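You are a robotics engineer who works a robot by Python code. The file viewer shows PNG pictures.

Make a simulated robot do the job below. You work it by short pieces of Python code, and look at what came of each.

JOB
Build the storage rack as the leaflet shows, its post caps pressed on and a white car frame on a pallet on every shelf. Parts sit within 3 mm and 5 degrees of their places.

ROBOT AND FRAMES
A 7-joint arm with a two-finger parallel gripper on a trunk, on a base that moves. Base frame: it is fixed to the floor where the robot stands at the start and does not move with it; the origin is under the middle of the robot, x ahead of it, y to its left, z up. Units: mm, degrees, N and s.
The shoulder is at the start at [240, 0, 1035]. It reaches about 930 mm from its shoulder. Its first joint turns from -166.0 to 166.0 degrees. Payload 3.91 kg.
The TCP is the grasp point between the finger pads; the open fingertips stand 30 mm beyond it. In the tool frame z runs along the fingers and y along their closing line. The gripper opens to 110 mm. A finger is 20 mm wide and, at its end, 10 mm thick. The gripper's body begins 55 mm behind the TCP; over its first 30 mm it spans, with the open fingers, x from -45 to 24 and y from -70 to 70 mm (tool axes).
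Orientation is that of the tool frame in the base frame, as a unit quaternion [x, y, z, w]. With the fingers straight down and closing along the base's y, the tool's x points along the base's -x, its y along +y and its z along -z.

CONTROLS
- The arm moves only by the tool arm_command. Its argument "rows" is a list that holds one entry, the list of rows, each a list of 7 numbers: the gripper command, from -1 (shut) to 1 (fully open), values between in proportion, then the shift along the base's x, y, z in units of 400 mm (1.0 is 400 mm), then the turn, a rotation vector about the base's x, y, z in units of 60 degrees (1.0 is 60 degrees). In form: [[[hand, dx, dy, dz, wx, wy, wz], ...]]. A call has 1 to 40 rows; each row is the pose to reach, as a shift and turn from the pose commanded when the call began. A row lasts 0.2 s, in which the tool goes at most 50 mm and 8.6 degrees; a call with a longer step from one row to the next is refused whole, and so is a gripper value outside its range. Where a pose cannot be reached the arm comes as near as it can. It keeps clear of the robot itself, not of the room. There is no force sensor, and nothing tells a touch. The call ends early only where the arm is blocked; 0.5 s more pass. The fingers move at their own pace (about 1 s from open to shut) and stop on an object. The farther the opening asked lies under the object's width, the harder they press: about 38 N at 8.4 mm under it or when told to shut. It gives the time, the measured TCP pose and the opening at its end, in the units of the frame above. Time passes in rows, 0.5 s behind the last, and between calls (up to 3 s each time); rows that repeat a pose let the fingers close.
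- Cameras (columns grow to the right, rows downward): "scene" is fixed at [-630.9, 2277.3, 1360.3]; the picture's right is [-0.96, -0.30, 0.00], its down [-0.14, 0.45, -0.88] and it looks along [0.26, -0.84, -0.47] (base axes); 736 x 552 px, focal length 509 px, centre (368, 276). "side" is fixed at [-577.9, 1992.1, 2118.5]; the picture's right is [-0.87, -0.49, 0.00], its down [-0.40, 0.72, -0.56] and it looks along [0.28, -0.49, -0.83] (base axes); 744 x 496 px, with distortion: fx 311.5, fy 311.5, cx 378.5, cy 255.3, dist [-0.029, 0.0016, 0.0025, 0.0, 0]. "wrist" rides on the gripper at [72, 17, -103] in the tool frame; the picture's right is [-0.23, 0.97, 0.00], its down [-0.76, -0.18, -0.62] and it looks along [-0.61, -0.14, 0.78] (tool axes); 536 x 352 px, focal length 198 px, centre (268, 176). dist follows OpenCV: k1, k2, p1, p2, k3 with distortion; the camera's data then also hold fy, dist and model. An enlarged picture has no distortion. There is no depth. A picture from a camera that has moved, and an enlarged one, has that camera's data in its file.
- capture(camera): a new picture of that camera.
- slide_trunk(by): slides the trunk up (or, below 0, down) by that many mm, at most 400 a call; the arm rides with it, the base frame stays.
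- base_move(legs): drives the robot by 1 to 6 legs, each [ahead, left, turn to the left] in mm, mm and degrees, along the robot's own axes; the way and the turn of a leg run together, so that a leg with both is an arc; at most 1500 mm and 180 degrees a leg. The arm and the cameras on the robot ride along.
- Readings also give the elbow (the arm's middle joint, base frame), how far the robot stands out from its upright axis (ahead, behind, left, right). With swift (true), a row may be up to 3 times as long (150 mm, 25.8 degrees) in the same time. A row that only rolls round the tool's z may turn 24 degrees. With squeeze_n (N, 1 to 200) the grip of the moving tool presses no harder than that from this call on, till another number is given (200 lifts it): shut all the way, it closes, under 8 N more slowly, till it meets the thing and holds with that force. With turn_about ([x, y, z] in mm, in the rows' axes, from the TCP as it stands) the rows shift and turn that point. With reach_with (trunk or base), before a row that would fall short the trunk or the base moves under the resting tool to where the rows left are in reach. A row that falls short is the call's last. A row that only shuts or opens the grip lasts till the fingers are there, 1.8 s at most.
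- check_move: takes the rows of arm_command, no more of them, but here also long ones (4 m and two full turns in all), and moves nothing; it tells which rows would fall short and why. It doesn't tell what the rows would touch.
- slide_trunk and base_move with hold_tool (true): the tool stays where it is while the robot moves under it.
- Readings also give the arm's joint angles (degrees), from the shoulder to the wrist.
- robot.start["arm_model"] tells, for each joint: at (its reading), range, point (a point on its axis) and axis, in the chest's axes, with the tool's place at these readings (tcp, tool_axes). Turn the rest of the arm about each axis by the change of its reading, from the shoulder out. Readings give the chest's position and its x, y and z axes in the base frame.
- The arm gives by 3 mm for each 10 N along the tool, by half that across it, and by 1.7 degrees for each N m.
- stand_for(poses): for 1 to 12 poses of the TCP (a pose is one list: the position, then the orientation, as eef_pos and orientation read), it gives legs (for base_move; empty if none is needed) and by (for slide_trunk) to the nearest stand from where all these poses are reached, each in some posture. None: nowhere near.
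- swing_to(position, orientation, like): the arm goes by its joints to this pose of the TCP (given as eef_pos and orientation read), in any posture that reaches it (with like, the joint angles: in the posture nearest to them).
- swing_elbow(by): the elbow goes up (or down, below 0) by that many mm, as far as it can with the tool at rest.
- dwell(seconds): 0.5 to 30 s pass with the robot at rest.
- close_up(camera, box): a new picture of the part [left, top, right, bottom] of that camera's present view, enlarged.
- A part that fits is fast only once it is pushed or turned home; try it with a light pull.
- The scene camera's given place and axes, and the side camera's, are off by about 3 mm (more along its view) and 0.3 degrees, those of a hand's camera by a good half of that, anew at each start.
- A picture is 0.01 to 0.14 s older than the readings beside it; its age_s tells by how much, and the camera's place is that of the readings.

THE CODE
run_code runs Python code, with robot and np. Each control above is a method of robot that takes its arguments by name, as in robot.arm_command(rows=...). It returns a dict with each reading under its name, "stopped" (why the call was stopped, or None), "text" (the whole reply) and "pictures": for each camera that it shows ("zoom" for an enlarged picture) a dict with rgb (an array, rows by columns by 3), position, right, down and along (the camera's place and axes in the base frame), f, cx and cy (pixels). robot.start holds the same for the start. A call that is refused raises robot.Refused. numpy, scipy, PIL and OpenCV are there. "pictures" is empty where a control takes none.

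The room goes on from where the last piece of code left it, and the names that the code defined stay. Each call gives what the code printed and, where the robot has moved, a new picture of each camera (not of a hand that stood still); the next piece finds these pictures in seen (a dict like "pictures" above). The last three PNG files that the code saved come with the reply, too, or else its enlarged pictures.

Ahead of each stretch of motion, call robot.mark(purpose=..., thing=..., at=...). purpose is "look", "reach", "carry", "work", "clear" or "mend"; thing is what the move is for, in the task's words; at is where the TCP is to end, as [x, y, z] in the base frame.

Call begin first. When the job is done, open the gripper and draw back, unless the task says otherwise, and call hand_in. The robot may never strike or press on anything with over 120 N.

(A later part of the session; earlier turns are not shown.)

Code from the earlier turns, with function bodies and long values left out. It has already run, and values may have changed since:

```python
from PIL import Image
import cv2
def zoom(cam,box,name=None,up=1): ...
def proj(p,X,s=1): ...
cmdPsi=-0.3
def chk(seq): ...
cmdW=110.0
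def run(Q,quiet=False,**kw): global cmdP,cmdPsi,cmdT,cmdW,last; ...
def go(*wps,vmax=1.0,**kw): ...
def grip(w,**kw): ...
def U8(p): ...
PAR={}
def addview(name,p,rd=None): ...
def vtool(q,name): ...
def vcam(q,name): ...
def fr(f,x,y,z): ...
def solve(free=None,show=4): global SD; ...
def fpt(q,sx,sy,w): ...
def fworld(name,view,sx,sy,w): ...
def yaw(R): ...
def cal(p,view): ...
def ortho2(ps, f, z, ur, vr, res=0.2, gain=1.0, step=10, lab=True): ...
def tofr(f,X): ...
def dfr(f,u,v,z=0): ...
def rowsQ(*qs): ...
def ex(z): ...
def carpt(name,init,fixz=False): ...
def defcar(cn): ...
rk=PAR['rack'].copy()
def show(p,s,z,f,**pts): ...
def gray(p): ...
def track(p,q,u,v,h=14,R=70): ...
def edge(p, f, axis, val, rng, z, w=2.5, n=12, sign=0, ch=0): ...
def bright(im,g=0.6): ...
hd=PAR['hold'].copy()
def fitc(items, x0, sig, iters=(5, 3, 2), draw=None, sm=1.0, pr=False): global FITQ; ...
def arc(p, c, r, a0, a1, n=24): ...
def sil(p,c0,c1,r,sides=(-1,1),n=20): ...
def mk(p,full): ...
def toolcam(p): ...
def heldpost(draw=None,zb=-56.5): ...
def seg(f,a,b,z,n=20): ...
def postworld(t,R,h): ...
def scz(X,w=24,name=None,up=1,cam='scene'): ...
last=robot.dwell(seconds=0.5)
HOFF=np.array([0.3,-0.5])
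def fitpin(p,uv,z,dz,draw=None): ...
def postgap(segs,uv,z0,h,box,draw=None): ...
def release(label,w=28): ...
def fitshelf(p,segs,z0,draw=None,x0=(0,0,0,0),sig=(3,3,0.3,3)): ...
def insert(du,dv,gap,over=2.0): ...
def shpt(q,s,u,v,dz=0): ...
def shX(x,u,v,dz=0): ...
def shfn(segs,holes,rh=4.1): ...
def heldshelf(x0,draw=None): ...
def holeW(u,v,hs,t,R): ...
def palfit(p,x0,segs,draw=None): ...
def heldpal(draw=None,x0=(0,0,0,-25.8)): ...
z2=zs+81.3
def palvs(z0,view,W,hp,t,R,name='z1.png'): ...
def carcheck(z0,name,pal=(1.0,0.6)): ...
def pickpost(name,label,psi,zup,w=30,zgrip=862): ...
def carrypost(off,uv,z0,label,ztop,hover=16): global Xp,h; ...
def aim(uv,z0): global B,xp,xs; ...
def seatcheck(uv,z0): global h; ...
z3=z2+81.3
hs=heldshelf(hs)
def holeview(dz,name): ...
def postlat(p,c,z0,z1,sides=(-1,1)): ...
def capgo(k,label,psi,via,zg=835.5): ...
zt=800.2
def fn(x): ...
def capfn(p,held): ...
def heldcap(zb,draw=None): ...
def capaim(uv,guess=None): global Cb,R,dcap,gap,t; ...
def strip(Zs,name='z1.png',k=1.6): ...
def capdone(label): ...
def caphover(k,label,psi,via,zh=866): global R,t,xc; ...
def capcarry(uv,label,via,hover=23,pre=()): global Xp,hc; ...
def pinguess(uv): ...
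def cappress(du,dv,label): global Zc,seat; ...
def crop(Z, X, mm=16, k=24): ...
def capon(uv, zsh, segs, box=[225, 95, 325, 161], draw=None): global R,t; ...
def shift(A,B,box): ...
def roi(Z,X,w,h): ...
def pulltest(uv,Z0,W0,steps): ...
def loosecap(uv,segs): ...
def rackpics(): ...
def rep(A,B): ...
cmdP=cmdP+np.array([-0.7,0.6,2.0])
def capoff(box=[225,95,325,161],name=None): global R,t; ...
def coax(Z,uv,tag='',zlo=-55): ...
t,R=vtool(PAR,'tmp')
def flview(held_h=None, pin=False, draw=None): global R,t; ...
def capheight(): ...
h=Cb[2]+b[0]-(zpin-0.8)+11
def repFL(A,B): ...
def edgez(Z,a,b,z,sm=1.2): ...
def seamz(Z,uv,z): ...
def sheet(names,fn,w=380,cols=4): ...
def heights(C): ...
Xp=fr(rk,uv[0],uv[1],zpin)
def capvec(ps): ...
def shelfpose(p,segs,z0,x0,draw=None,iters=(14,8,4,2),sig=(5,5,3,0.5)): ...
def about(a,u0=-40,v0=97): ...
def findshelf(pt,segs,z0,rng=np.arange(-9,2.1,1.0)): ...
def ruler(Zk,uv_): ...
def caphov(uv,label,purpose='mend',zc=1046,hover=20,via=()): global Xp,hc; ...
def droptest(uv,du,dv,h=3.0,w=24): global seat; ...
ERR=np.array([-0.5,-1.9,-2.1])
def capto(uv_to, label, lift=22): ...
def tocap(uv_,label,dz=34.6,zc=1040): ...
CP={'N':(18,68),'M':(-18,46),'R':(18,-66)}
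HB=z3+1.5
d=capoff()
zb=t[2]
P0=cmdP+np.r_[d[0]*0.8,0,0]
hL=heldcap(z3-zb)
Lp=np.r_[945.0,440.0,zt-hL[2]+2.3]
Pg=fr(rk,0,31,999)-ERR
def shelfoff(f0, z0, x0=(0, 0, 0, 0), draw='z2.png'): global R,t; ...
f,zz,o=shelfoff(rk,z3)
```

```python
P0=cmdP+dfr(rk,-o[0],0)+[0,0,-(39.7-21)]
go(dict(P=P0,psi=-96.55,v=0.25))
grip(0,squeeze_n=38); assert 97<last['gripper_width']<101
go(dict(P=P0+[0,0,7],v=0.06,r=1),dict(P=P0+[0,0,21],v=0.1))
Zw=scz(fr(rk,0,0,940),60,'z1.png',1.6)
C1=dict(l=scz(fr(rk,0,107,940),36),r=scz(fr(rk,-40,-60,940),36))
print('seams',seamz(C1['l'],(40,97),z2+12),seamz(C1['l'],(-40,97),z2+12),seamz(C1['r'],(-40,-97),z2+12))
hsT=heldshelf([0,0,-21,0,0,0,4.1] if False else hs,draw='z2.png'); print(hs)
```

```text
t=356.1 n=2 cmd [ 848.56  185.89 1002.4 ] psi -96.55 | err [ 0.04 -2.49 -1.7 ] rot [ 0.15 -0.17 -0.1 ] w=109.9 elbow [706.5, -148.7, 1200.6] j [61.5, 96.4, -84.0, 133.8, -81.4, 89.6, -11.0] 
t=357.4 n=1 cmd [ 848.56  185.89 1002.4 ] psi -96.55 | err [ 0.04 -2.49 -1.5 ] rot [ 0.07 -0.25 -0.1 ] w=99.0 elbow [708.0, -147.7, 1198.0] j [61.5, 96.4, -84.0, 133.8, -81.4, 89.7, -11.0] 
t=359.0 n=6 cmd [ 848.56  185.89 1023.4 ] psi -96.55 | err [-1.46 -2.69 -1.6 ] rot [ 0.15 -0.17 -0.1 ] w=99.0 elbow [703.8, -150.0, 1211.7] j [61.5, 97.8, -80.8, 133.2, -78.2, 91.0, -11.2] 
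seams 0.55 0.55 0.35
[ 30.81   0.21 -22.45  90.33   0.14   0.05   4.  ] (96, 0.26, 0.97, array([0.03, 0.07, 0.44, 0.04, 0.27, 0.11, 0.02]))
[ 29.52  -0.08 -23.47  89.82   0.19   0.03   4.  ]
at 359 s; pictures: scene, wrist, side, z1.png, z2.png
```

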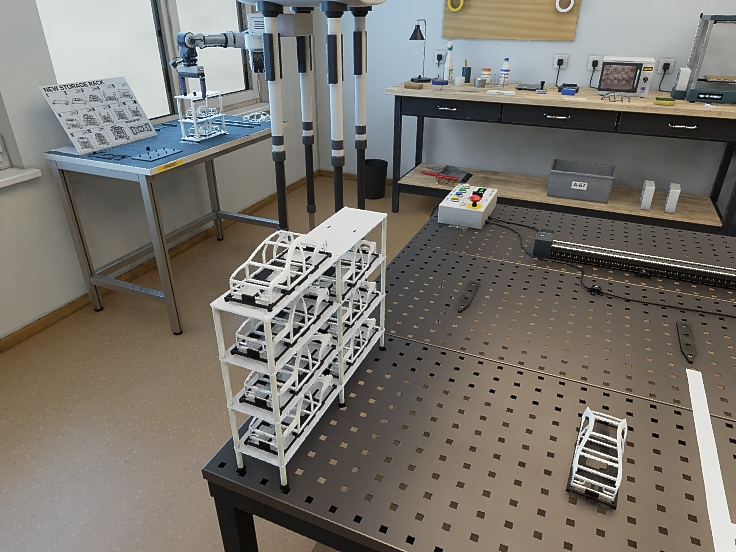

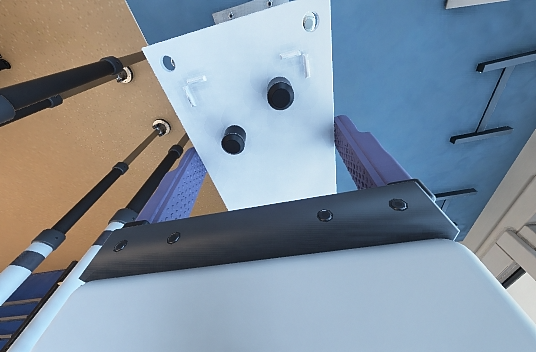

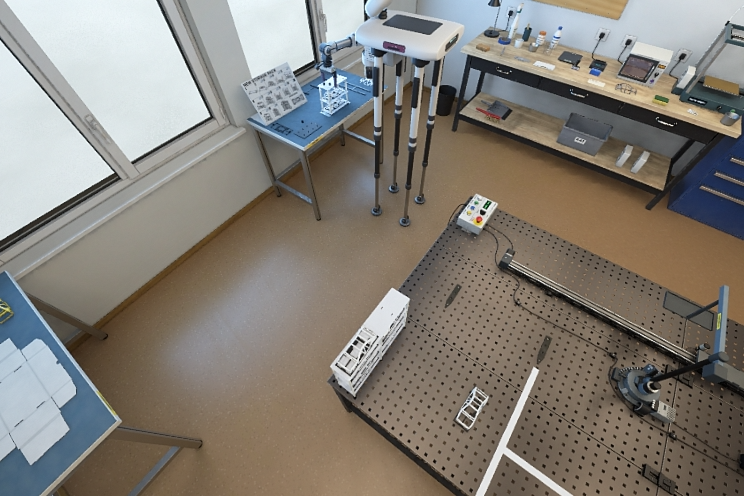

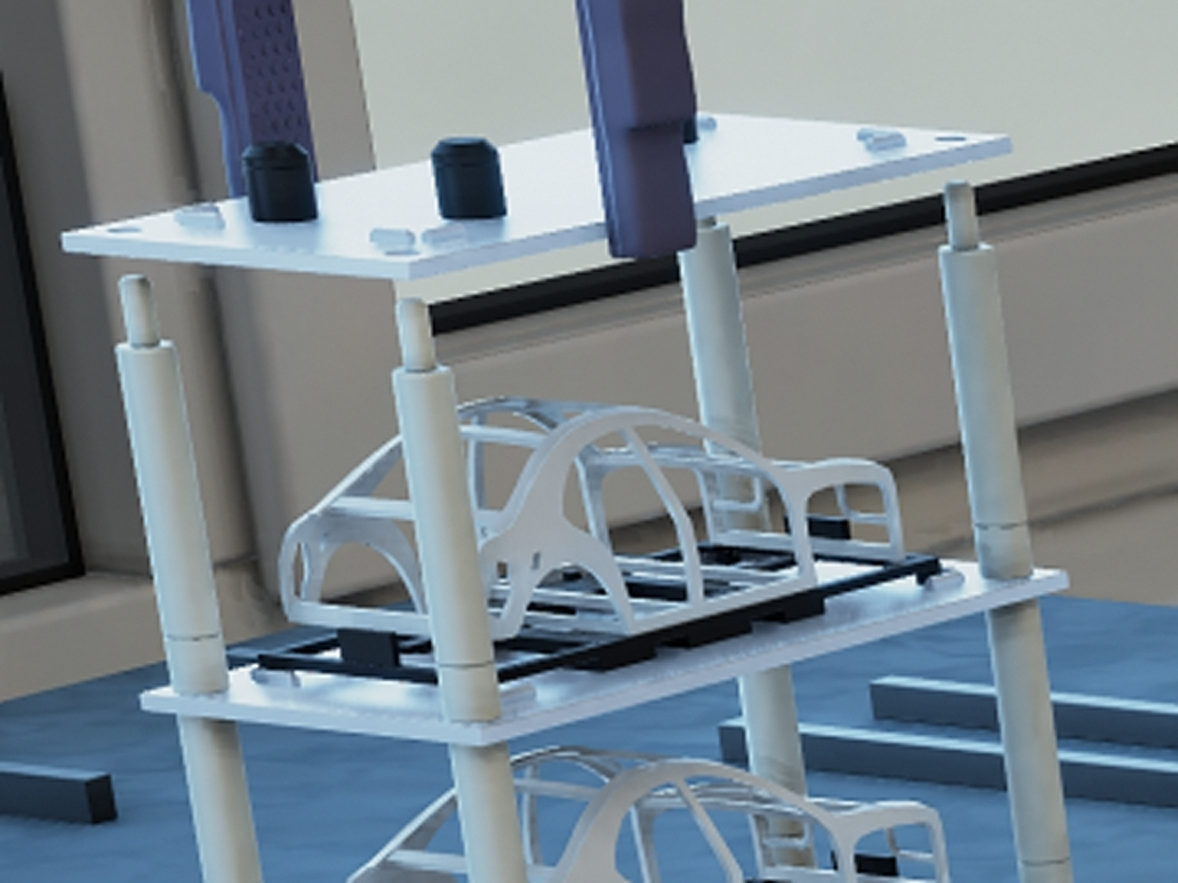

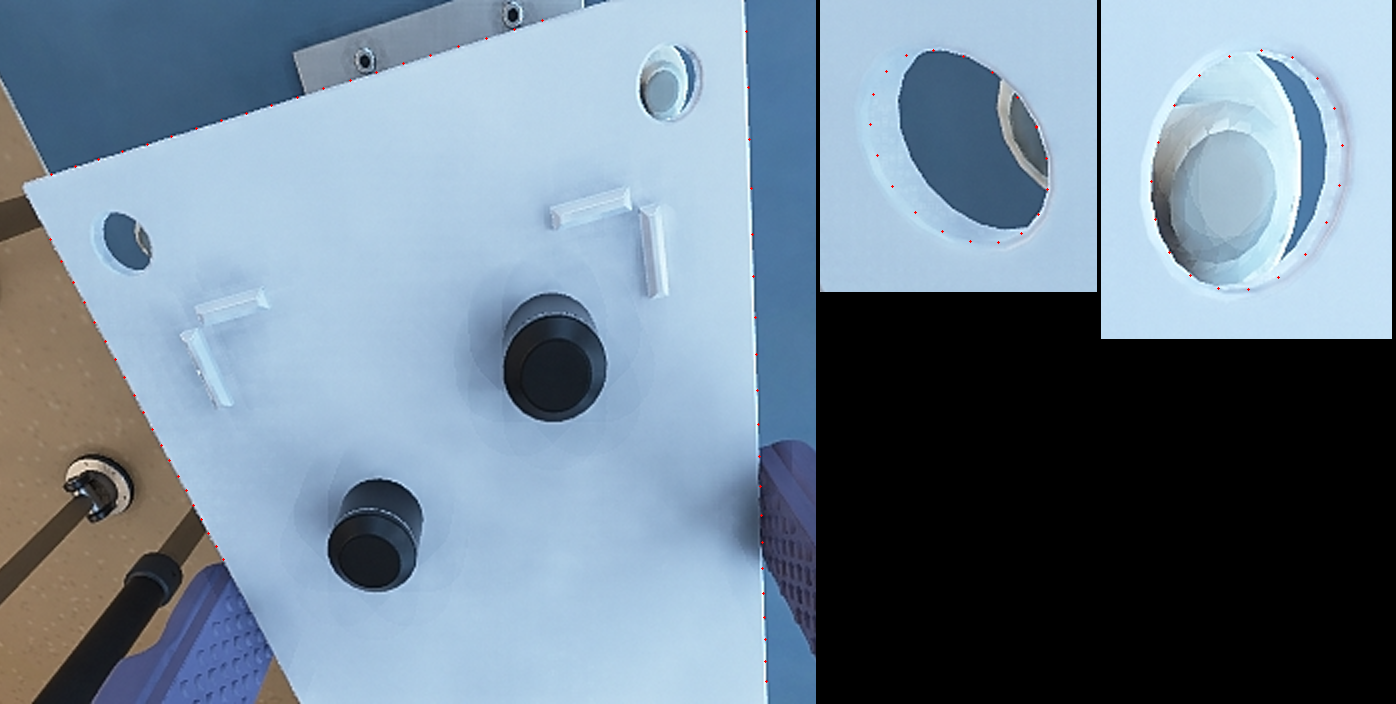

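```python
PB=np.array([1181.4,62.5,839.8])
robot.mark(purpose='mend',thing='top shelf',at=[1181.0,61.0,837.5])
go(dict(P=cmdP+[0,0,20],v=0.4,r=12),dict(P=[1010,70,1040],psi=-99,v=0.8,r=60),dict(P=[1170,52,915],psi=-100.8,v=0.8,r=40),dict(P=PB+[0,0,10],v=0.45,r=3),dict(P=PB,v=0.08))
Za=scz(np.array([1180,30,820]),40,cam='side')
grip(110)
Zb=scz(np.array([1180,30,820]),40,cam='side')
Image.fromarray(np.hstack([U8(Za),U8(Zb)])).save('z1.png')
fB,zB,oB=shelfoff(np.r_[1176.2,31.8,-11.0],815)
```

```text
t=362.7 n=17 cmd [1181.4   62.5  839.8] psi -100.80 | err [-0.1 -1.5 -1.4] rot [-0.02 -0.16  0.09] w=99.0 elbow [830.6, -0.4, 1104.2] j [30.2, 82.1, -95.6, 45.6, -91.9, 80.4, -63.5] 
t=363.4 n=1 cmd [1181.4   62.5  839.8] psi -100.80 | err [-1.1 -2.6 -3. ] rot [-0.02 -0.16  0.09] w=110.0 elbow [830.3, -3.0, 1104.4] j [30.2, 82.0, -95.6, 45.7, -91.9, 80.3, -63.5] 
[-0.79 -2.5   0.62  1.15] (60, 0.16, 1.0, array([0.2 , 0.07, 0.14, 0.16]))
tcp on shelf [-0.11 30.88] height 21.085447379558175 yaw 0.420116239970028
at 363 s; pictures: scene, wrist, side, z1.png, z2.png
```

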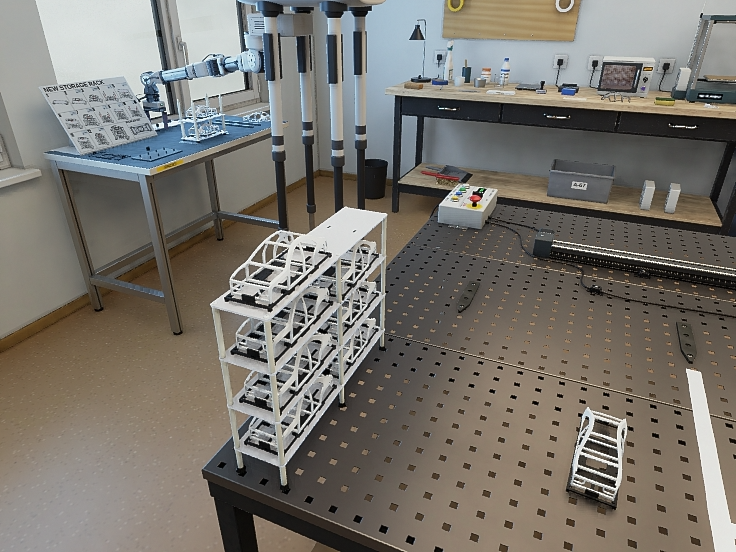

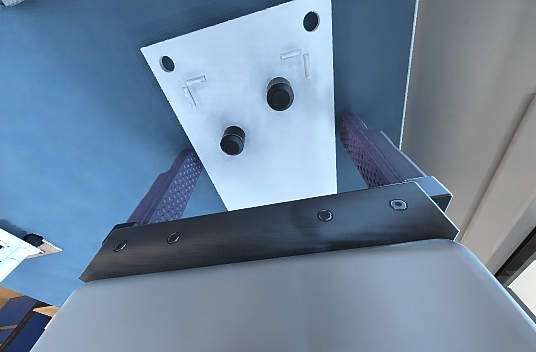

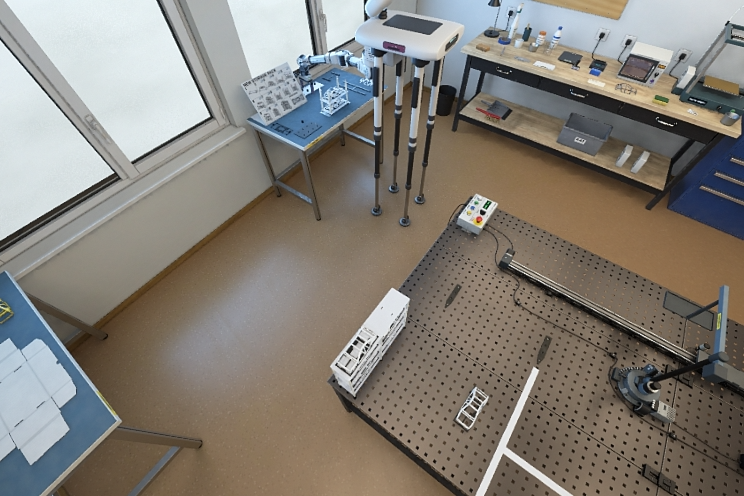

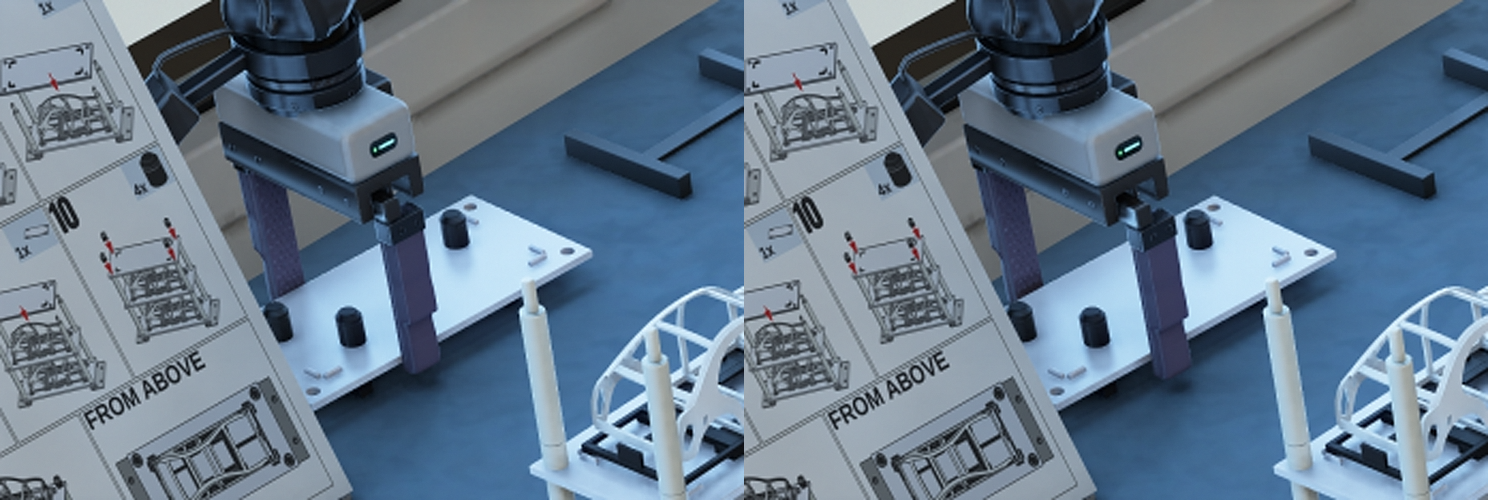

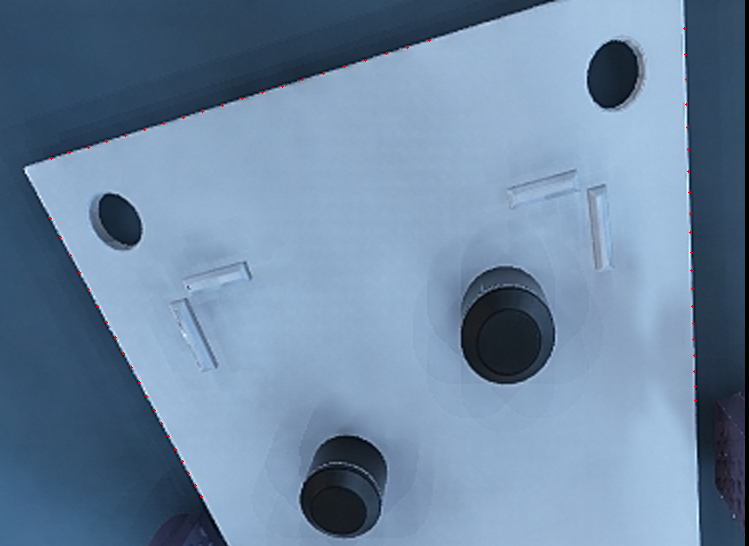

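```python
def slot(i,j): return fr(hd,27.32*i,45.09*(j-1.5),805.0)+np.r_[HOFF,0]
def postoff(X):
    global t,R
    W=zoom('wrist',[225,115,305,210]); addview('tmp',W,last); t,R=vtool(PAR,'tmp'); p=cal(W,'tmp')
    def fn(x):
        c=lambda z:np.array([x[0],x[1],z]); return sil(p,c(x[2]+3),c(x[2]+70),6.53)+[arc(p,c(x[2]),6.53,-75,75),arc(p,c(x[2]+77.8),6.23,-60,60)]
    x=fitc([(p,fn)],X,[3,3,0.7],iters=(10,5,2),pr=True,draw='z3.png'); off=x-t; print('   post - tcp',off)
    assert FITQ[2]>0.7 and np.abs(off[:2]).max()<3.5
    return off
def topost(X,label,zc,via=(),w=28,purpose='mend'):
    Pg=X+[0,0,56]-ERR; robot.mark(purpose=purpose,thing=label,at=list(map(float,Pg+ERR)))
    via=list(via) or [dict(P=np.r_[cmdP[:2],zc],r=15,v=0.8)]
    go(*via,dict(P=np.r_[Pg[:2],max(zc,X[2]+132)],psi=-96.4,w=w,r=12),dict(P=Pg+[0,0,8],v=0.55,r=3),dict(P=Pg,v=0.1))
    return postoff(X)
def postto(off,X,label,zc,via=(),hover=16,purpose='mend'):
    global h,Xp
    P0=cmdP+np.r_[off[:2]*0.8,0]
    run(rowsQ((P0,cmdW),(P0,0)),squeeze_n=38); assert 10<last['gripper_width']<14.5
    h=heldpost(zb=off[2]); Xp=X+[0,0,10.2]; hov=Xp+dfr(rk,-h[1],h[0],hover-h[2])-ERR
    robot.mark(purpose=purpose,thing=label,at=[float(X[0]),float(X[1]),float(X[2]-h[2])])
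    go(dict(P=cmdP+[0,0,13],v=0.2,r=2),dict(P=np.r_[cmdP[:2],zc],r=15,v=0.8),*via,dict(P=np.r_[hov[:2],max(min(zc,972) if X[1]>400 else zc,hov[2]+8)],r=15),dict(P=hov+[0,0,5],v=0.5,r=2),dict(P=hov,v=0.06))
    h=heldpost(None,h[2])
off=topost(fr(rk,-40,97,z2),'upper front left post',1032,via=[dict(P=PB+[0,0,42],v=0.5,r=15),dict(P=[1130,60,960],w=90,r=60),dict(P=[960,190,1036],w=40,psi=-97,r=60)])
postto(off,slot(-1,0),'upper front left post',978)
W=zoom('wrist',[235,100,295,145],'z1.png',2)
```

```text
t=367.5 n=17 cmd [816.24 255.94 954.71] psi -96.40 | err [ 0.66 -2.44 -2.81] rot [ 0.    0.   -0.09] w=28.2 elbow [763.2, -101.5, 1180.7] j [49.5, 94.4, -91.2, 137.0, -88.0, 86.0, 3.6] 
[815.63 252.92 895.15] (83, 0.22, 0.93, array([0.06, 0.14, 0.22]))
   post - tcp [ -1.59  -0.89 -56.85]
t=368.4 n=2 cmd [814.97 255.22 954.71] psi -96.40 | err [ 0.13 -0.92 -1.81] rot [ 0.    0.   -0.09] w=11.6 elbow [761.7, -101.5, 1183.7] j [49.7, 94.4, -91.2, 137.4, -88.0, 86.0, 3.8] 
[  0.11  -0.23 -56.69  -0.16   0.08] (68, 0.18, 0.96, array([0.34, 0.12, 0.85, 0.25, 0.11]))
t=371.2 n=12 cmd [817.15 435.08 889.99] psi -96.40 | err [ 0.15 -2.08 -3.19] rot [ 0.    0.   -0.09] w=11.5 elbow [862.1, 81.3, 1152.9] j [16.4, 90.6, -100.3, 118.9, -94.6, 80.8, 19.1] 
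[ -0.01  -0.15 -56.53  -0.16   0.05] (68, 0.16, 0.99, array([0.33, 0.11, 0.82, 0.25, 0.12]))
at 371 s; pictures: scene, wrist, side, z3.png, z1.png
```

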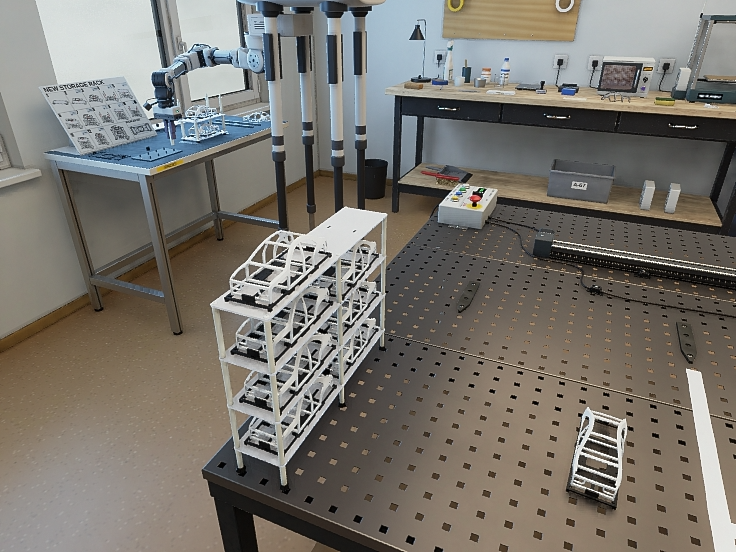

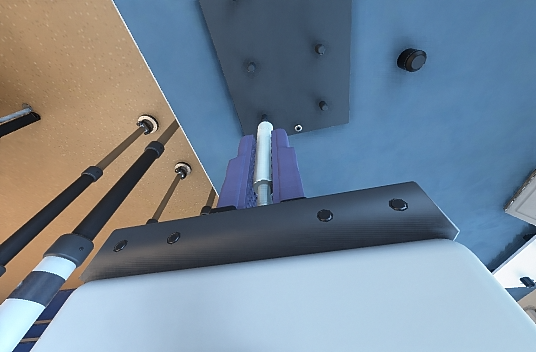

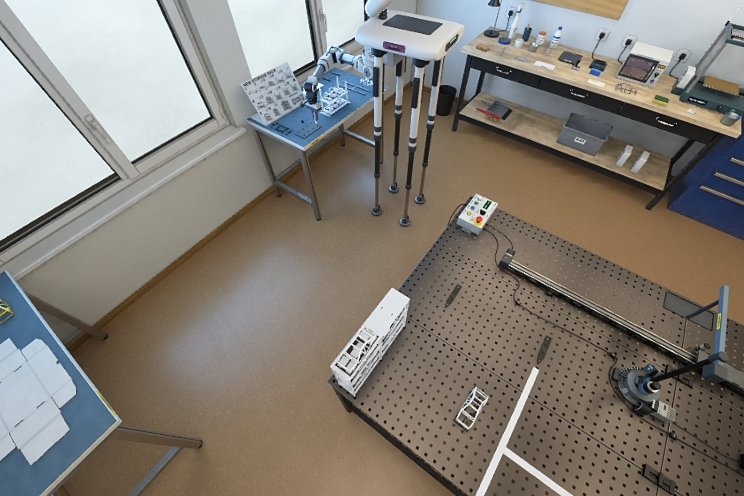

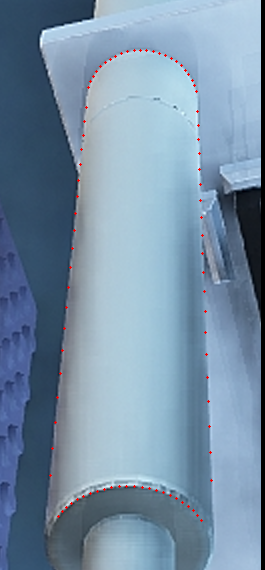

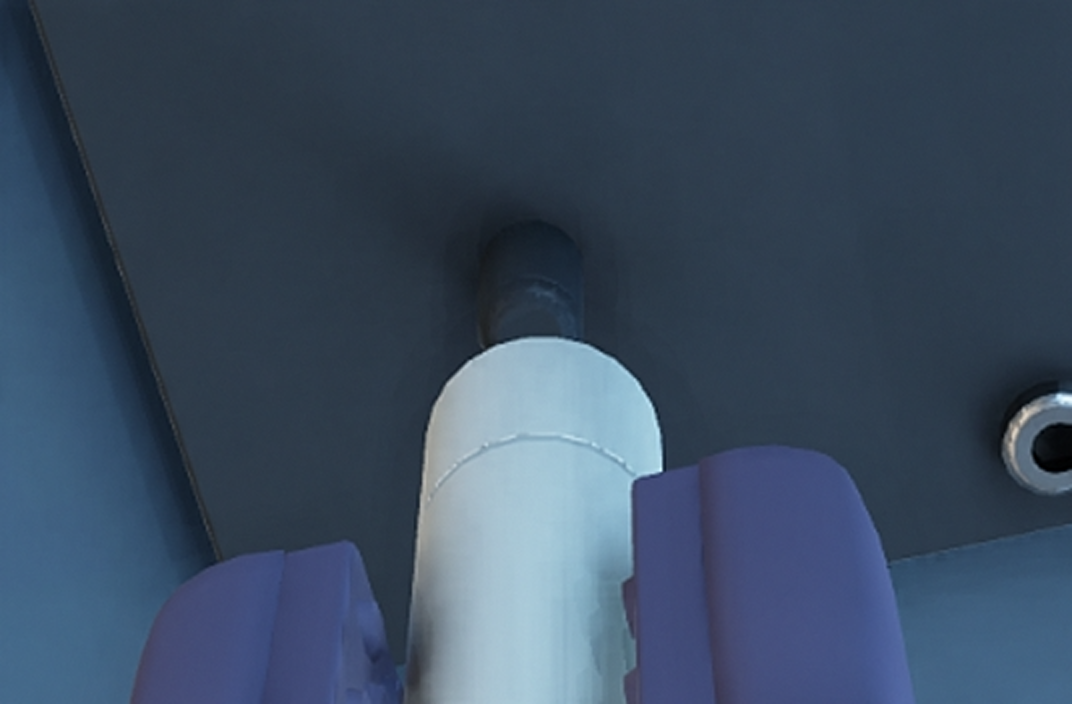

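```python
def pegaim(X,draw='z1.png'):
    global t,R
    W=zoom('wrist',[245,102,285,132]); addview('tmp',W,last); t,R=vtool(PAR,'tmp'); p=cal(W,'tmp'); p=dict(p)
    im=U8(W).astype(np.float32); med=np.median(im[:120],axis=(0,1)); p['rgb']=np.clip((cv2.GaussianBlur(im,(0,0),1.0)-med)*5+140,0,255).astype(np.uint8)
    B=postworld(t,R,h)
    x=fitc([(p,lambda x:[arc(p,np.r_[x[:2],X[2]],x[2],-80,80,20)]+sil(p,np.r_[x[:2],X[2]+1],np.r_[x[:2],X[2]+7.5],x[2],n=12))],[B[0],B[1],3.5],[2,2,0.15],iters=(14,9,5,3),draw=draw,pr=True,sm=2)
    d=x[:2]-B[:2]; print('peg - post',d,'peg - model',x[:2]-X[:2],'height',B[2]-X[2]); return d,B[2]-X[2]
d,hh=pegaim(slot(-1,0))
Wq=zoom('wrist',[190,0,360,140]); pq=cal(Wq,'tmp')
x=fitc([(pq,lambda x:[seg(np.r_[hd[:2]+x[:2],hd[2]],a,b,805) for a,b in(((-52.23,-80),(-52.23,10)),((52.23,-85),(52.23,0)),((0,-92.15),(48,-92.15)))])],[0,0],[3,3],iters=(8,4,2),draw='z2.png',pr=True)
print('by edges: peg - post',fr(np.r_[hd[:2]+x[:2],hd[2]],-27.32,-67.63,0)[:2]-postworld(t,R,h)[:2])
```

```text
[817.36 431.93   3.46] (24, 0.45, 0.88, array([0.07, 0.1 , 0.05]))
peg - post [-0.05 -0.56] peg - model [ 0.95 -1.17] height 25.61402885573284
[ 0.52 -1.26] (60, 0.27, 0.9, array([0.08, 0.12]))
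by edges: peg - post [-0.79 -0.14]
at 371 s; pictures: z1.png, z2.png
```

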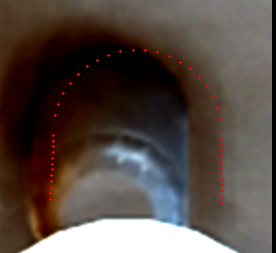

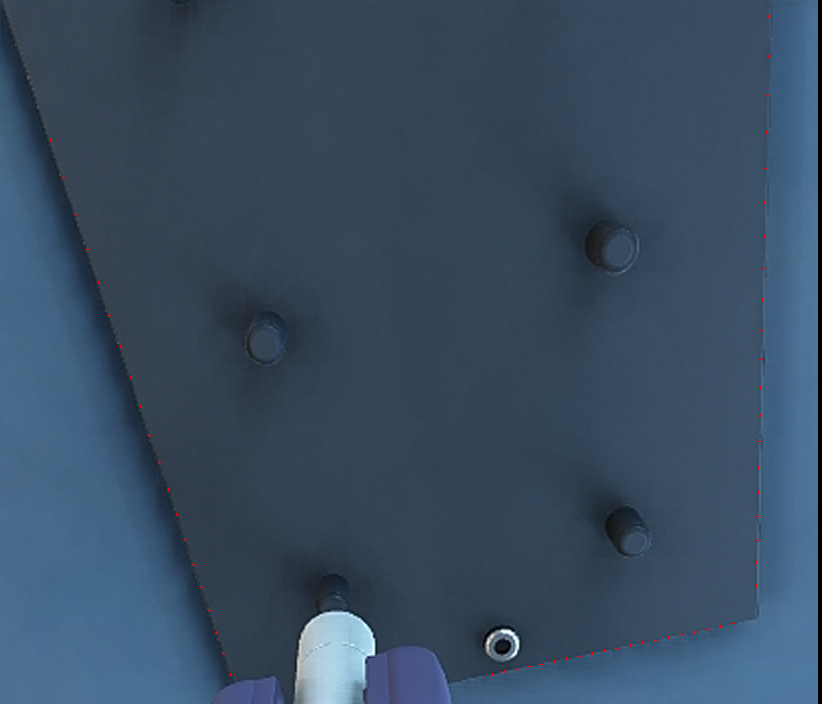

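```python
def postdown(d,hh,label,w=28):
    P0=cmdP+np.r_[d,0]
    go(dict(P=P0+[0,0,-(hh-16)],v=0.25,r=2),dict(P=P0+[0,0,-(hh+0.6)],v=0.1))
    z=last['eef_pos'][2]+h[2]-(Xp[2]-10.2); print('   foot above seat',round(z,2)); assert z<2.5
    robot.mark(purpose='clear',thing=label,at=[float(cmdP[0]),float(cmdP[1]),float(cmdP[2]+90)]); grip(w)
def vis(p,L,margin=6):
    # keep the points of polyline L that the hand camera sees (outside fingers and body)
    q=dict(p); base=cal(seen_w,'tmp'); uv=proj(base,L); ok=(uv[:,0]>margin)&(uv[:,0]<536-margin)&(uv[:,1]>margin)&(uv[:,1]<(205-(uv[:,0]-268)*0.135-12))
    ok&=~((uv[:,0]>205)&(uv[:,0]<318)&(uv[:,1]>112))
    uv2=proj(p,L); H,W_=p['rgb'].shape[:2]; ok&=(uv2[:,0]>10)&(uv2[:,0]<W_-10)&(uv2[:,1]>10)&(uv2[:,1]<H-10)
    return ok
def holdaim(i,j,draw='z2.png'):
    global t,R,seen_w
    seen_w=robot.capture(camera='wrist')['pictures']['wrist']
    Wq=zoom('wrist',[130,0,400,177]); addview('tmp',Wq,last); t,R=vtool(PAR,'tmp'); pq=cal(Wq,'tmp'); B=postworld(t,R,h)
    E=[((-52.23,-88),(-52.23,88)),((52.23,-88),(52.23,88)),((-48,-92.15),(48,-92.15)),((-48,92.15),(48,92.15))]
    ms=[vis(pq,seg(hd,a,b,805,50)) for a,b in E]
    x=fitc([(pq,lambda x:[seg(np.r_[hd[:2]+x[:2],hd[2]],a,b,805,50)[m] for (a,b),m in zip(E,ms) if m.sum()>3])],[0.5,-1],[3,3],iters=(6,4,2),draw=draw,pr=True)
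    d=fr(np.r_[hd[:2]+x[:2],hd[2]],27.32*i,45.09*(j-1.5),0)[:2]-B[:2]; print('   peg - post',d,[int(m.sum()) for m in ms]); assert FITQ[2]>0.6 and FITQ[3].max()<0.4 and np.abs(d).max()<3.5
    return d,B[2]-805
d,hh=holdaim(-1,0)
postdown(d+[-0.1,0],hh,'upper front left post')
off=topost(fr(rk,40,97,z2),'upper back left post',1032,via=[dict(P=np.r_[cmdP[:2],950],r=30),dict(P=[870,320,1032],r=50)])
postto(off,slot(1,2),'upper back left post',978)
d,hh=holdaim(1,2); W=zoom('wrist',[235,100,295,145],'z1.png',1.5)
```

```text
[ 0.42 -1.3 ] (59, 0.24, 0.88, array([0.09, 0.19]))
   peg - post [-0.88 -0.18] [22, 24, 13, 0]
t=372.5 n=5 cmd [816.17 434.89 863.77] psi -96.40 | err [ 0.03 -1.29 -1.97] rot [-0.09 -0.08 -0.09] w=11.5 elbow [861.0, 81.1, 1135.7] j [16.0, 88.4, -102.8, 118.2, -97.6, 79.6, 19.2] 
   foot above seat 0.27
t=373.3 n=1 cmd [816.17 434.89 863.77] psi -96.40 | err [-0.07 -1.19 -1.97] rot [-0.09 -0.08 -0.09] w=28.2 elbow [861.0, 81.1, 1135.7] j [16.0, 88.4, -102.8, 118.2, -97.6, 79.6, 19.2] 
t=376.2 n=12 cmd [895.74 247.01 954.71] psi -96.40 | err [-1.24 -2.81 -2.41] rot [ 0.    0.   -0.09] w=28.2 elbow [771.8, -93.0, 1171.1] j [47.8, 92.3, -91.0, 123.7, -88.8, 87.9, -8.0] 
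[895.19 244.24 895.21] (85, 0.18, 0.98, array([0.06, 0.14, 0.23]))
   post - tcp [ -0.33  -0.13 -57.54]
t=377.1 n=2 cmd [895.48 246.91 954.71] psi -96.40 | err [-0.18 -2.11 -1.71] rot [ 0.    0.   -0.09] w=11.9 elbow [771.4, -92.9, 1171.4] j [47.8, 92.3, -91.1, 123.8, -88.8, 87.9, -7.9] 
[  0.51  -0.33 -57.38   0.06   0.15] (67, 0.19, 0.91, array([0.32, 0.11, 0.78, 0.23, 0.11]))
t=380.4 n=14 cmd [881.73 518.93 890.68] psi -96.40 | err [ 0.07 -1.73 -2.38] rot [ 0.    0.   -0.09] w=11.8 elbow [865.1, 160.5, 1142.2] j [3.6, 88.4, -97.7, 96.9, -92.6, 82.6, 9.8] 
[  0.36  -0.23 -57.06  -0.01   0.06] (70, 0.18, 0.96, array([0.33, 0.11, 0.82, 0.24, 0.11]))
[ 0.79 -0.29] (96, 0.59, 0.72, array([0.18, 0.07]))
   peg - post [-0.01 -0.33] [29, 19, 0, 50]
at 380 s; pictures: scene, wrist, side, z3.png, z2.png, z1.png
```

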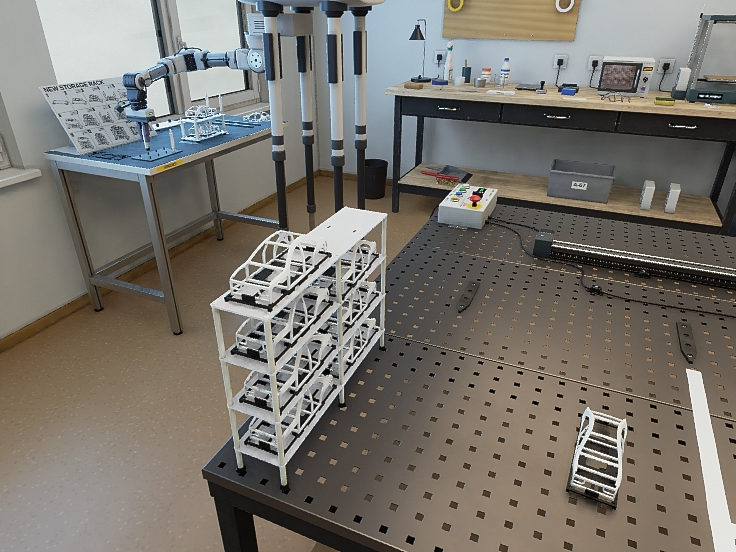

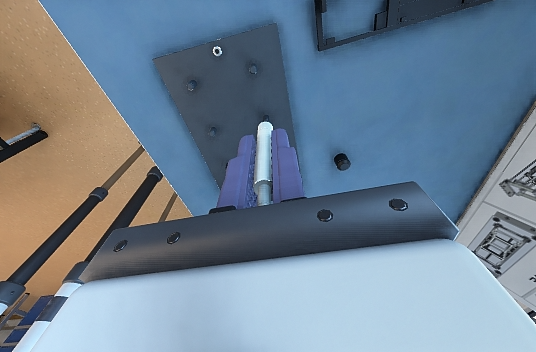

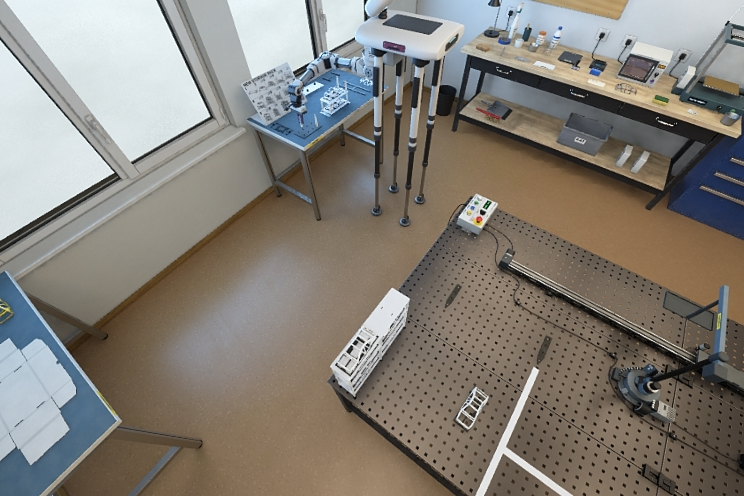

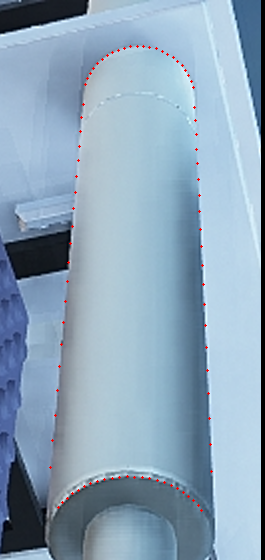

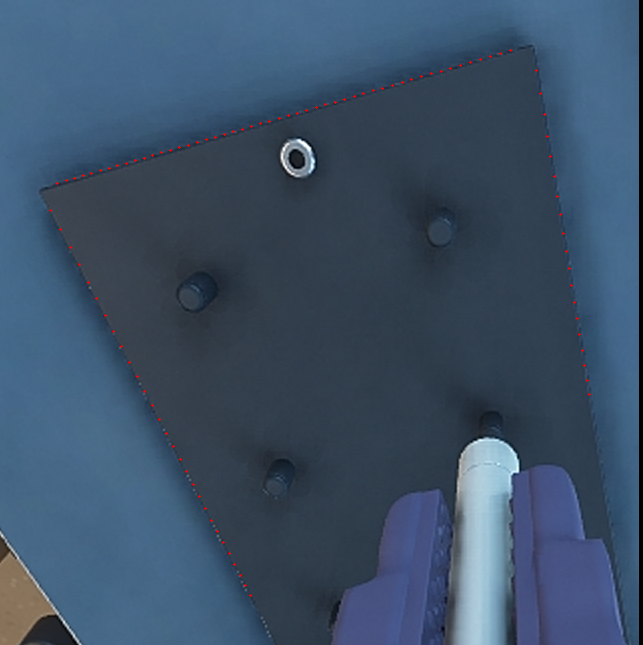

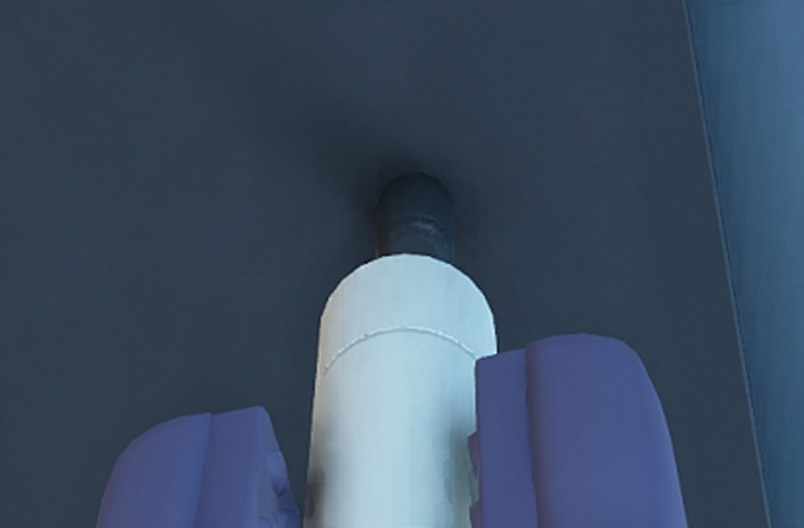

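```python
postdown(d+[0.1,0],hh,'upper back left post')
off=topost(fr(rk,-40,-97,z2),'upper front right post',1032,via=[dict(P=np.r_[cmdP[:2],955],r=30),dict(P=[850,330,1030],r=70)])
postto(off,slot(1,0),'upper front right post',1032,via=[dict(P=[850,300,1032],r=60)])
d,hh=holdaim(1,0); W=zoom('wrist',[235,100,295,145],'z1.png',1)
postdown(d,hh,'upper front right post')
off=topost(fr(rk,40,-97,z2),'upper back right post',1032,via=[dict(P=np.r_[cmdP[:2],955],r=30),dict(P=[872,310,1022],r=70)])
postto(off,slot(-1,2),'upper back right post',1032,via=[dict(P=[850,300,1032],r=60)])
d,hh=holdaim(-1,2); W=zoom('wrist',[235,100,295,145],'z3.png',1)
```

```text
t=381.7 n=5 cmd [881.82 518.61 863.3 ] psi -96.40 | err [-0.12 -1.51 -2.9 ] rot [-0.09 -0.08 -0.09] w=11.8 elbow [864.1, 159.0, 1127.0] j [3.4, 86.0, -99.4, 96.1, -95.1, 81.2, 9.6] 
   foot above seat -1.66
t=382.5 n=1 cmd [881.82 518.61 863.3 ] psi -96.40 | err [-0.12 -1.51 -3.  ] rot [-0.09 -0.08 -0.09] w=28.2 elbow [864.1, 159.0, 1127.0] j [3.4, 86.0, -99.4, 96.1, -95.1, 81.2, 9.6] 
t=386.6 n=18 cmd [794.61  63.15 954.71] psi -96.40 | err [-0.41 -1.15 -2.41] rot [-0.09 -0.08 -0.09] w=28.2 elbow [553.5, -205.3, 1139.9] j [87.5, 87.3, -89.4, 141.9, -91.3, 92.5, -29.5] 
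[794.55  60.62 895.5 ] (77, 0.22, 0.94, array([0.07, 0.16, 0.24]))
   post - tcp [  0.05  -0.86 -56.63]
t=387.5 n=2 cmd [794.65  62.46 954.71] psi -96.40 | err [-0.65 -0.56 -2.01] rot [-0.09 -0.08 -0.09] w=11.9 elbow [553.5, -205.3, 1139.9] j [87.5, 87.3, -89.3, 141.9, -91.2, 92.5, -29.5] 
[  0.38  -0.23 -56.67  -0.06   0.04] (65, 0.21, 0.94, array([0.31, 0.11, 0.74, 0.22, 0.1 ]))
t=391.2 n=17 cmd [871.48 429.21 889.97] psi -96.40 | err [-0.08 -2.21 -2.87] rot [ 0.    0.   -0.09] w=11.9 elbow [854.9, 73.4, 1158.9] j [17.4, 91.9, -100.7, 111.3, -92.2, 79.4, 10.1] 
[  0.34  -0.16 -56.56  -0.08   0.04] (69, 0.16, 0.99, array([0.3 , 0.1 , 0.74, 0.22, 0.1 ]))
[-0.27 -0.92] (50, 0.54, 0.64, array([0.36, 2.99]))
   peg - post [-1.19 -0.29] [31, 22, 1, 0]
Traceback (most recent call last):
  File "code164", line 4, in <module>
    d,hh=holdaim(1,0); W=zoom('wrist',[235,100,295,145],'z1.png',1)
         ~~~~~~~^^^^^
  File "code163", line 19, in holdaim
    d=fr(np.r_[hd[:2]+x[:2],hd[2]],27.32*i,45.09*(j-1.5),0)[:2]-B[:2]; print('   peg - post',d,[int(m.sum()) for m in ms]); assert FITQ[2]>0.6 and FITQ[3].max()<0.4 and np.abs(d).max()<3.5
                                                                                                                                   ^^^^^^^^^^^^^^^^^^^^^^^^^^^^^^^^^^^^^^^^^^^^^^^^^^^^^^^^^
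AssertionError
at 391 s; pictures: scene, wrist, side, z3.png, z2.png
```

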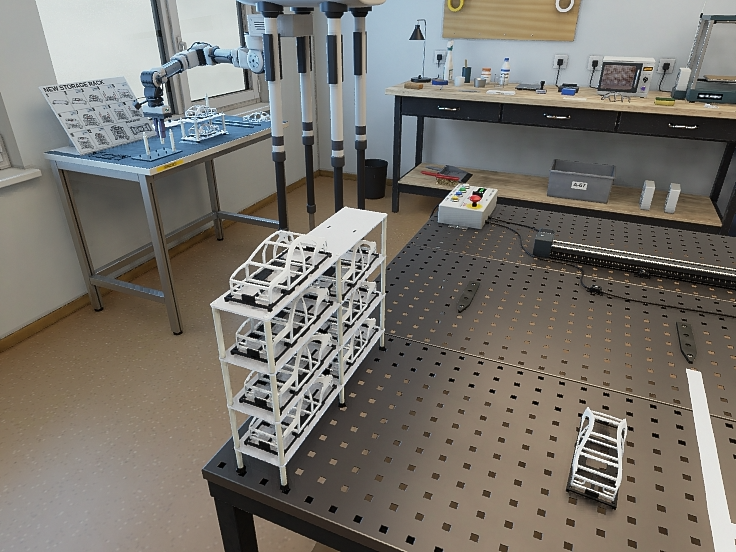

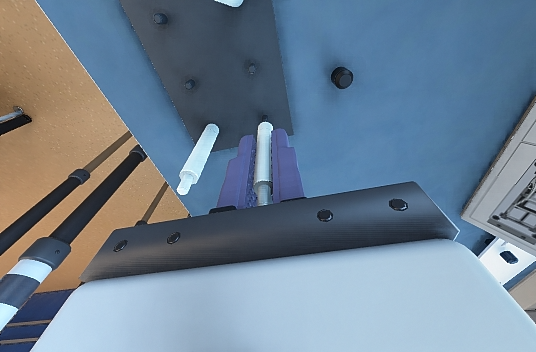

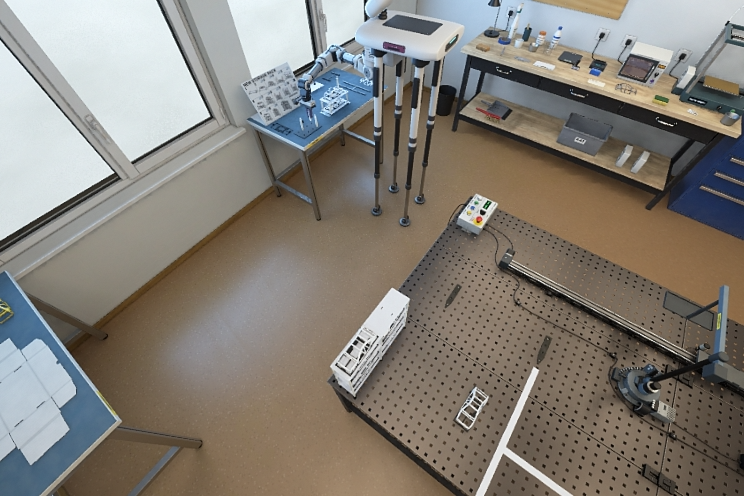

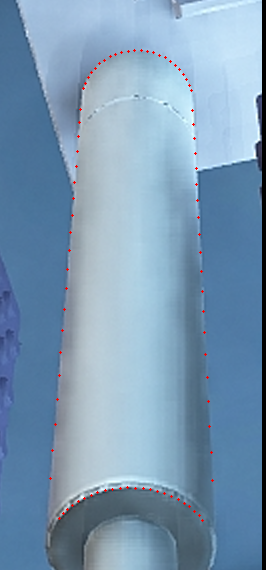

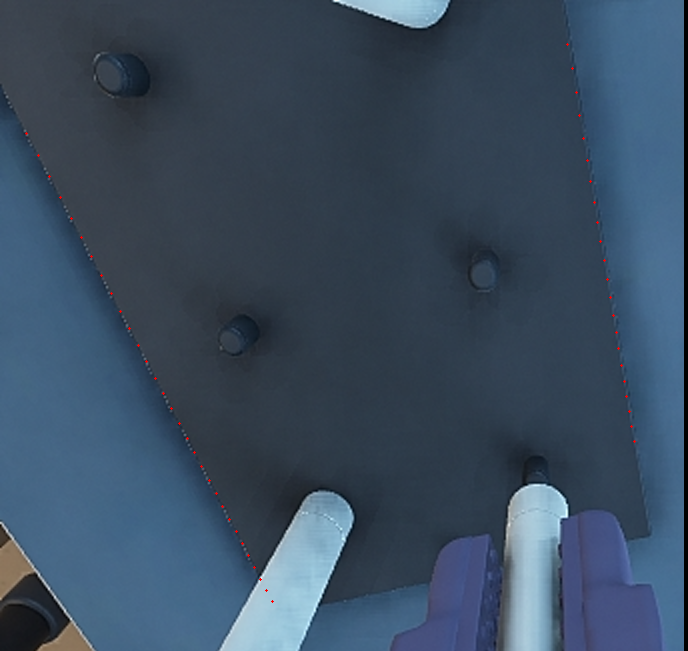

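```python
def vis(p,L,margin=6):
    base=cal(seen_w,'tmp'); uv=proj(base,L); ok=(uv[:,0]>margin)&(uv[:,0]<536-margin)&(uv[:,1]>margin)&(uv[:,1]<(205-(uv[:,0]-268)*0.135-14))
    ok&=~((uv[:,0]>234-np.clip(uv[:,1]-135,0,99)*0.36)&(uv[:,0]<293+np.clip(uv[:,1]-128,0,99)*0.36)&(uv[:,1]>122))
    uv2=proj(p,L); H,W_=p['rgb'].shape[:2]; ok&=(uv2[:,0]>10)&(uv2[:,0]<W_-10)&(uv2[:,1]>10)&(uv2[:,1]<H-10)
    return ok
d,hh=holdaim(1,0)
postdown(d,hh,'upper front right post')
off=topost(fr(rk,40,-97,z2),'upper back right post',1032,via=[dict(P=np.r_[cmdP[:2],955],r=30),dict(P=[872,310,1022],r=70)])
postto(off,slot(-1,2),'upper back right post',1032,via=[dict(P=[850,300,1032],r=60)])
d,hh=holdaim(-1,2); W=zoom('wrist',[235,100,295,145],'z3.png',1)
```

```text
[-0.32 -1.09] (67, 0.43, 0.67, array([0.11, 0.22]))
   peg - post [-1.24 -0.45] [31, 25, 16, 0]
t=392.5 n=5 cmd [870.24 428.76 863.39] psi -96.40 | err [ 0.36 -2.36 -2.69] rot [-0.09 -0.08 -0.09] w=11.9 elbow [860.2, 74.6, 1146.7] j [16.9, 90.1, -103.3, 110.6, -94.8, 77.6, 10.4] 
   foot above seat -0.86
t=393.3 n=1 cmd [870.24 428.76 863.39] psi -96.40 | err [ 0.16 -1.06 -2.09] rot [-0.09 -0.08 -0.09] w=27.9 elbow [860.2, 74.6, 1146.7] j [16.9, 90.0, -103.4, 110.6, -94.9, 77.5, 10.4] 
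t=397.0 n=16 cmd [874.11  54.22 954.71] psi -96.40 | err [-0.01 -1.12 -2.01] rot [-0.09 -0.08 -0.09] w=27.9 elbow [608.8, -194.9, 1160.3] j [78.2, 90.9, -90.3, 127.6, -89.6, 89.2, -34.4] 
[873.55  51.98 894.99] (77, 0.26, 0.95, array([0.07, 0.18, 0.26]))
   post - tcp [ -0.47  -0.74 -57.58]
t=397.9 n=2 cmd [873.74  53.63 954.71] psi -96.40 | err [ 0.36 -0.53 -2.21] rot [-0.09 -0.08 -0.09] w=12.0 elbow [610.4, -197.2, 1162.4] j [78.2, 90.9, -90.3, 127.6, -89.6, 89.2, -34.4] 
[  0.81  -0.3  -57.41  -0.17   0.53] (56, 0.32, 0.88, array([0.36, 0.12, 0.89, 0.28, 0.13]))
t=402.1 n=19 cmd [827.43 525.38 890.71] psi -96.40 | err [ 0.07 -0.98 -1.21] rot [-0.09 -0.08 -0.09] w=11.9 elbow [866.4, 173.6, 1168.7] j [1.4, 92.9, -101.6, 103.9, -90.0, 78.1, 18.4] 
[  0.52  -0.2  -56.79  -0.07   0.11] (68, 0.14, 0.97, array([0.42, 0.14, 1.04, 0.31, 0.13]))
[ 0.76 -0.63] (100, 0.66, 0.73, array([0.12, 0.08]))
   peg - post [-0.82 -0.6 ] [18, 43, 0, 46]
at 402 s; pictures: scene, wrist, side, z2.png, z3.png
```

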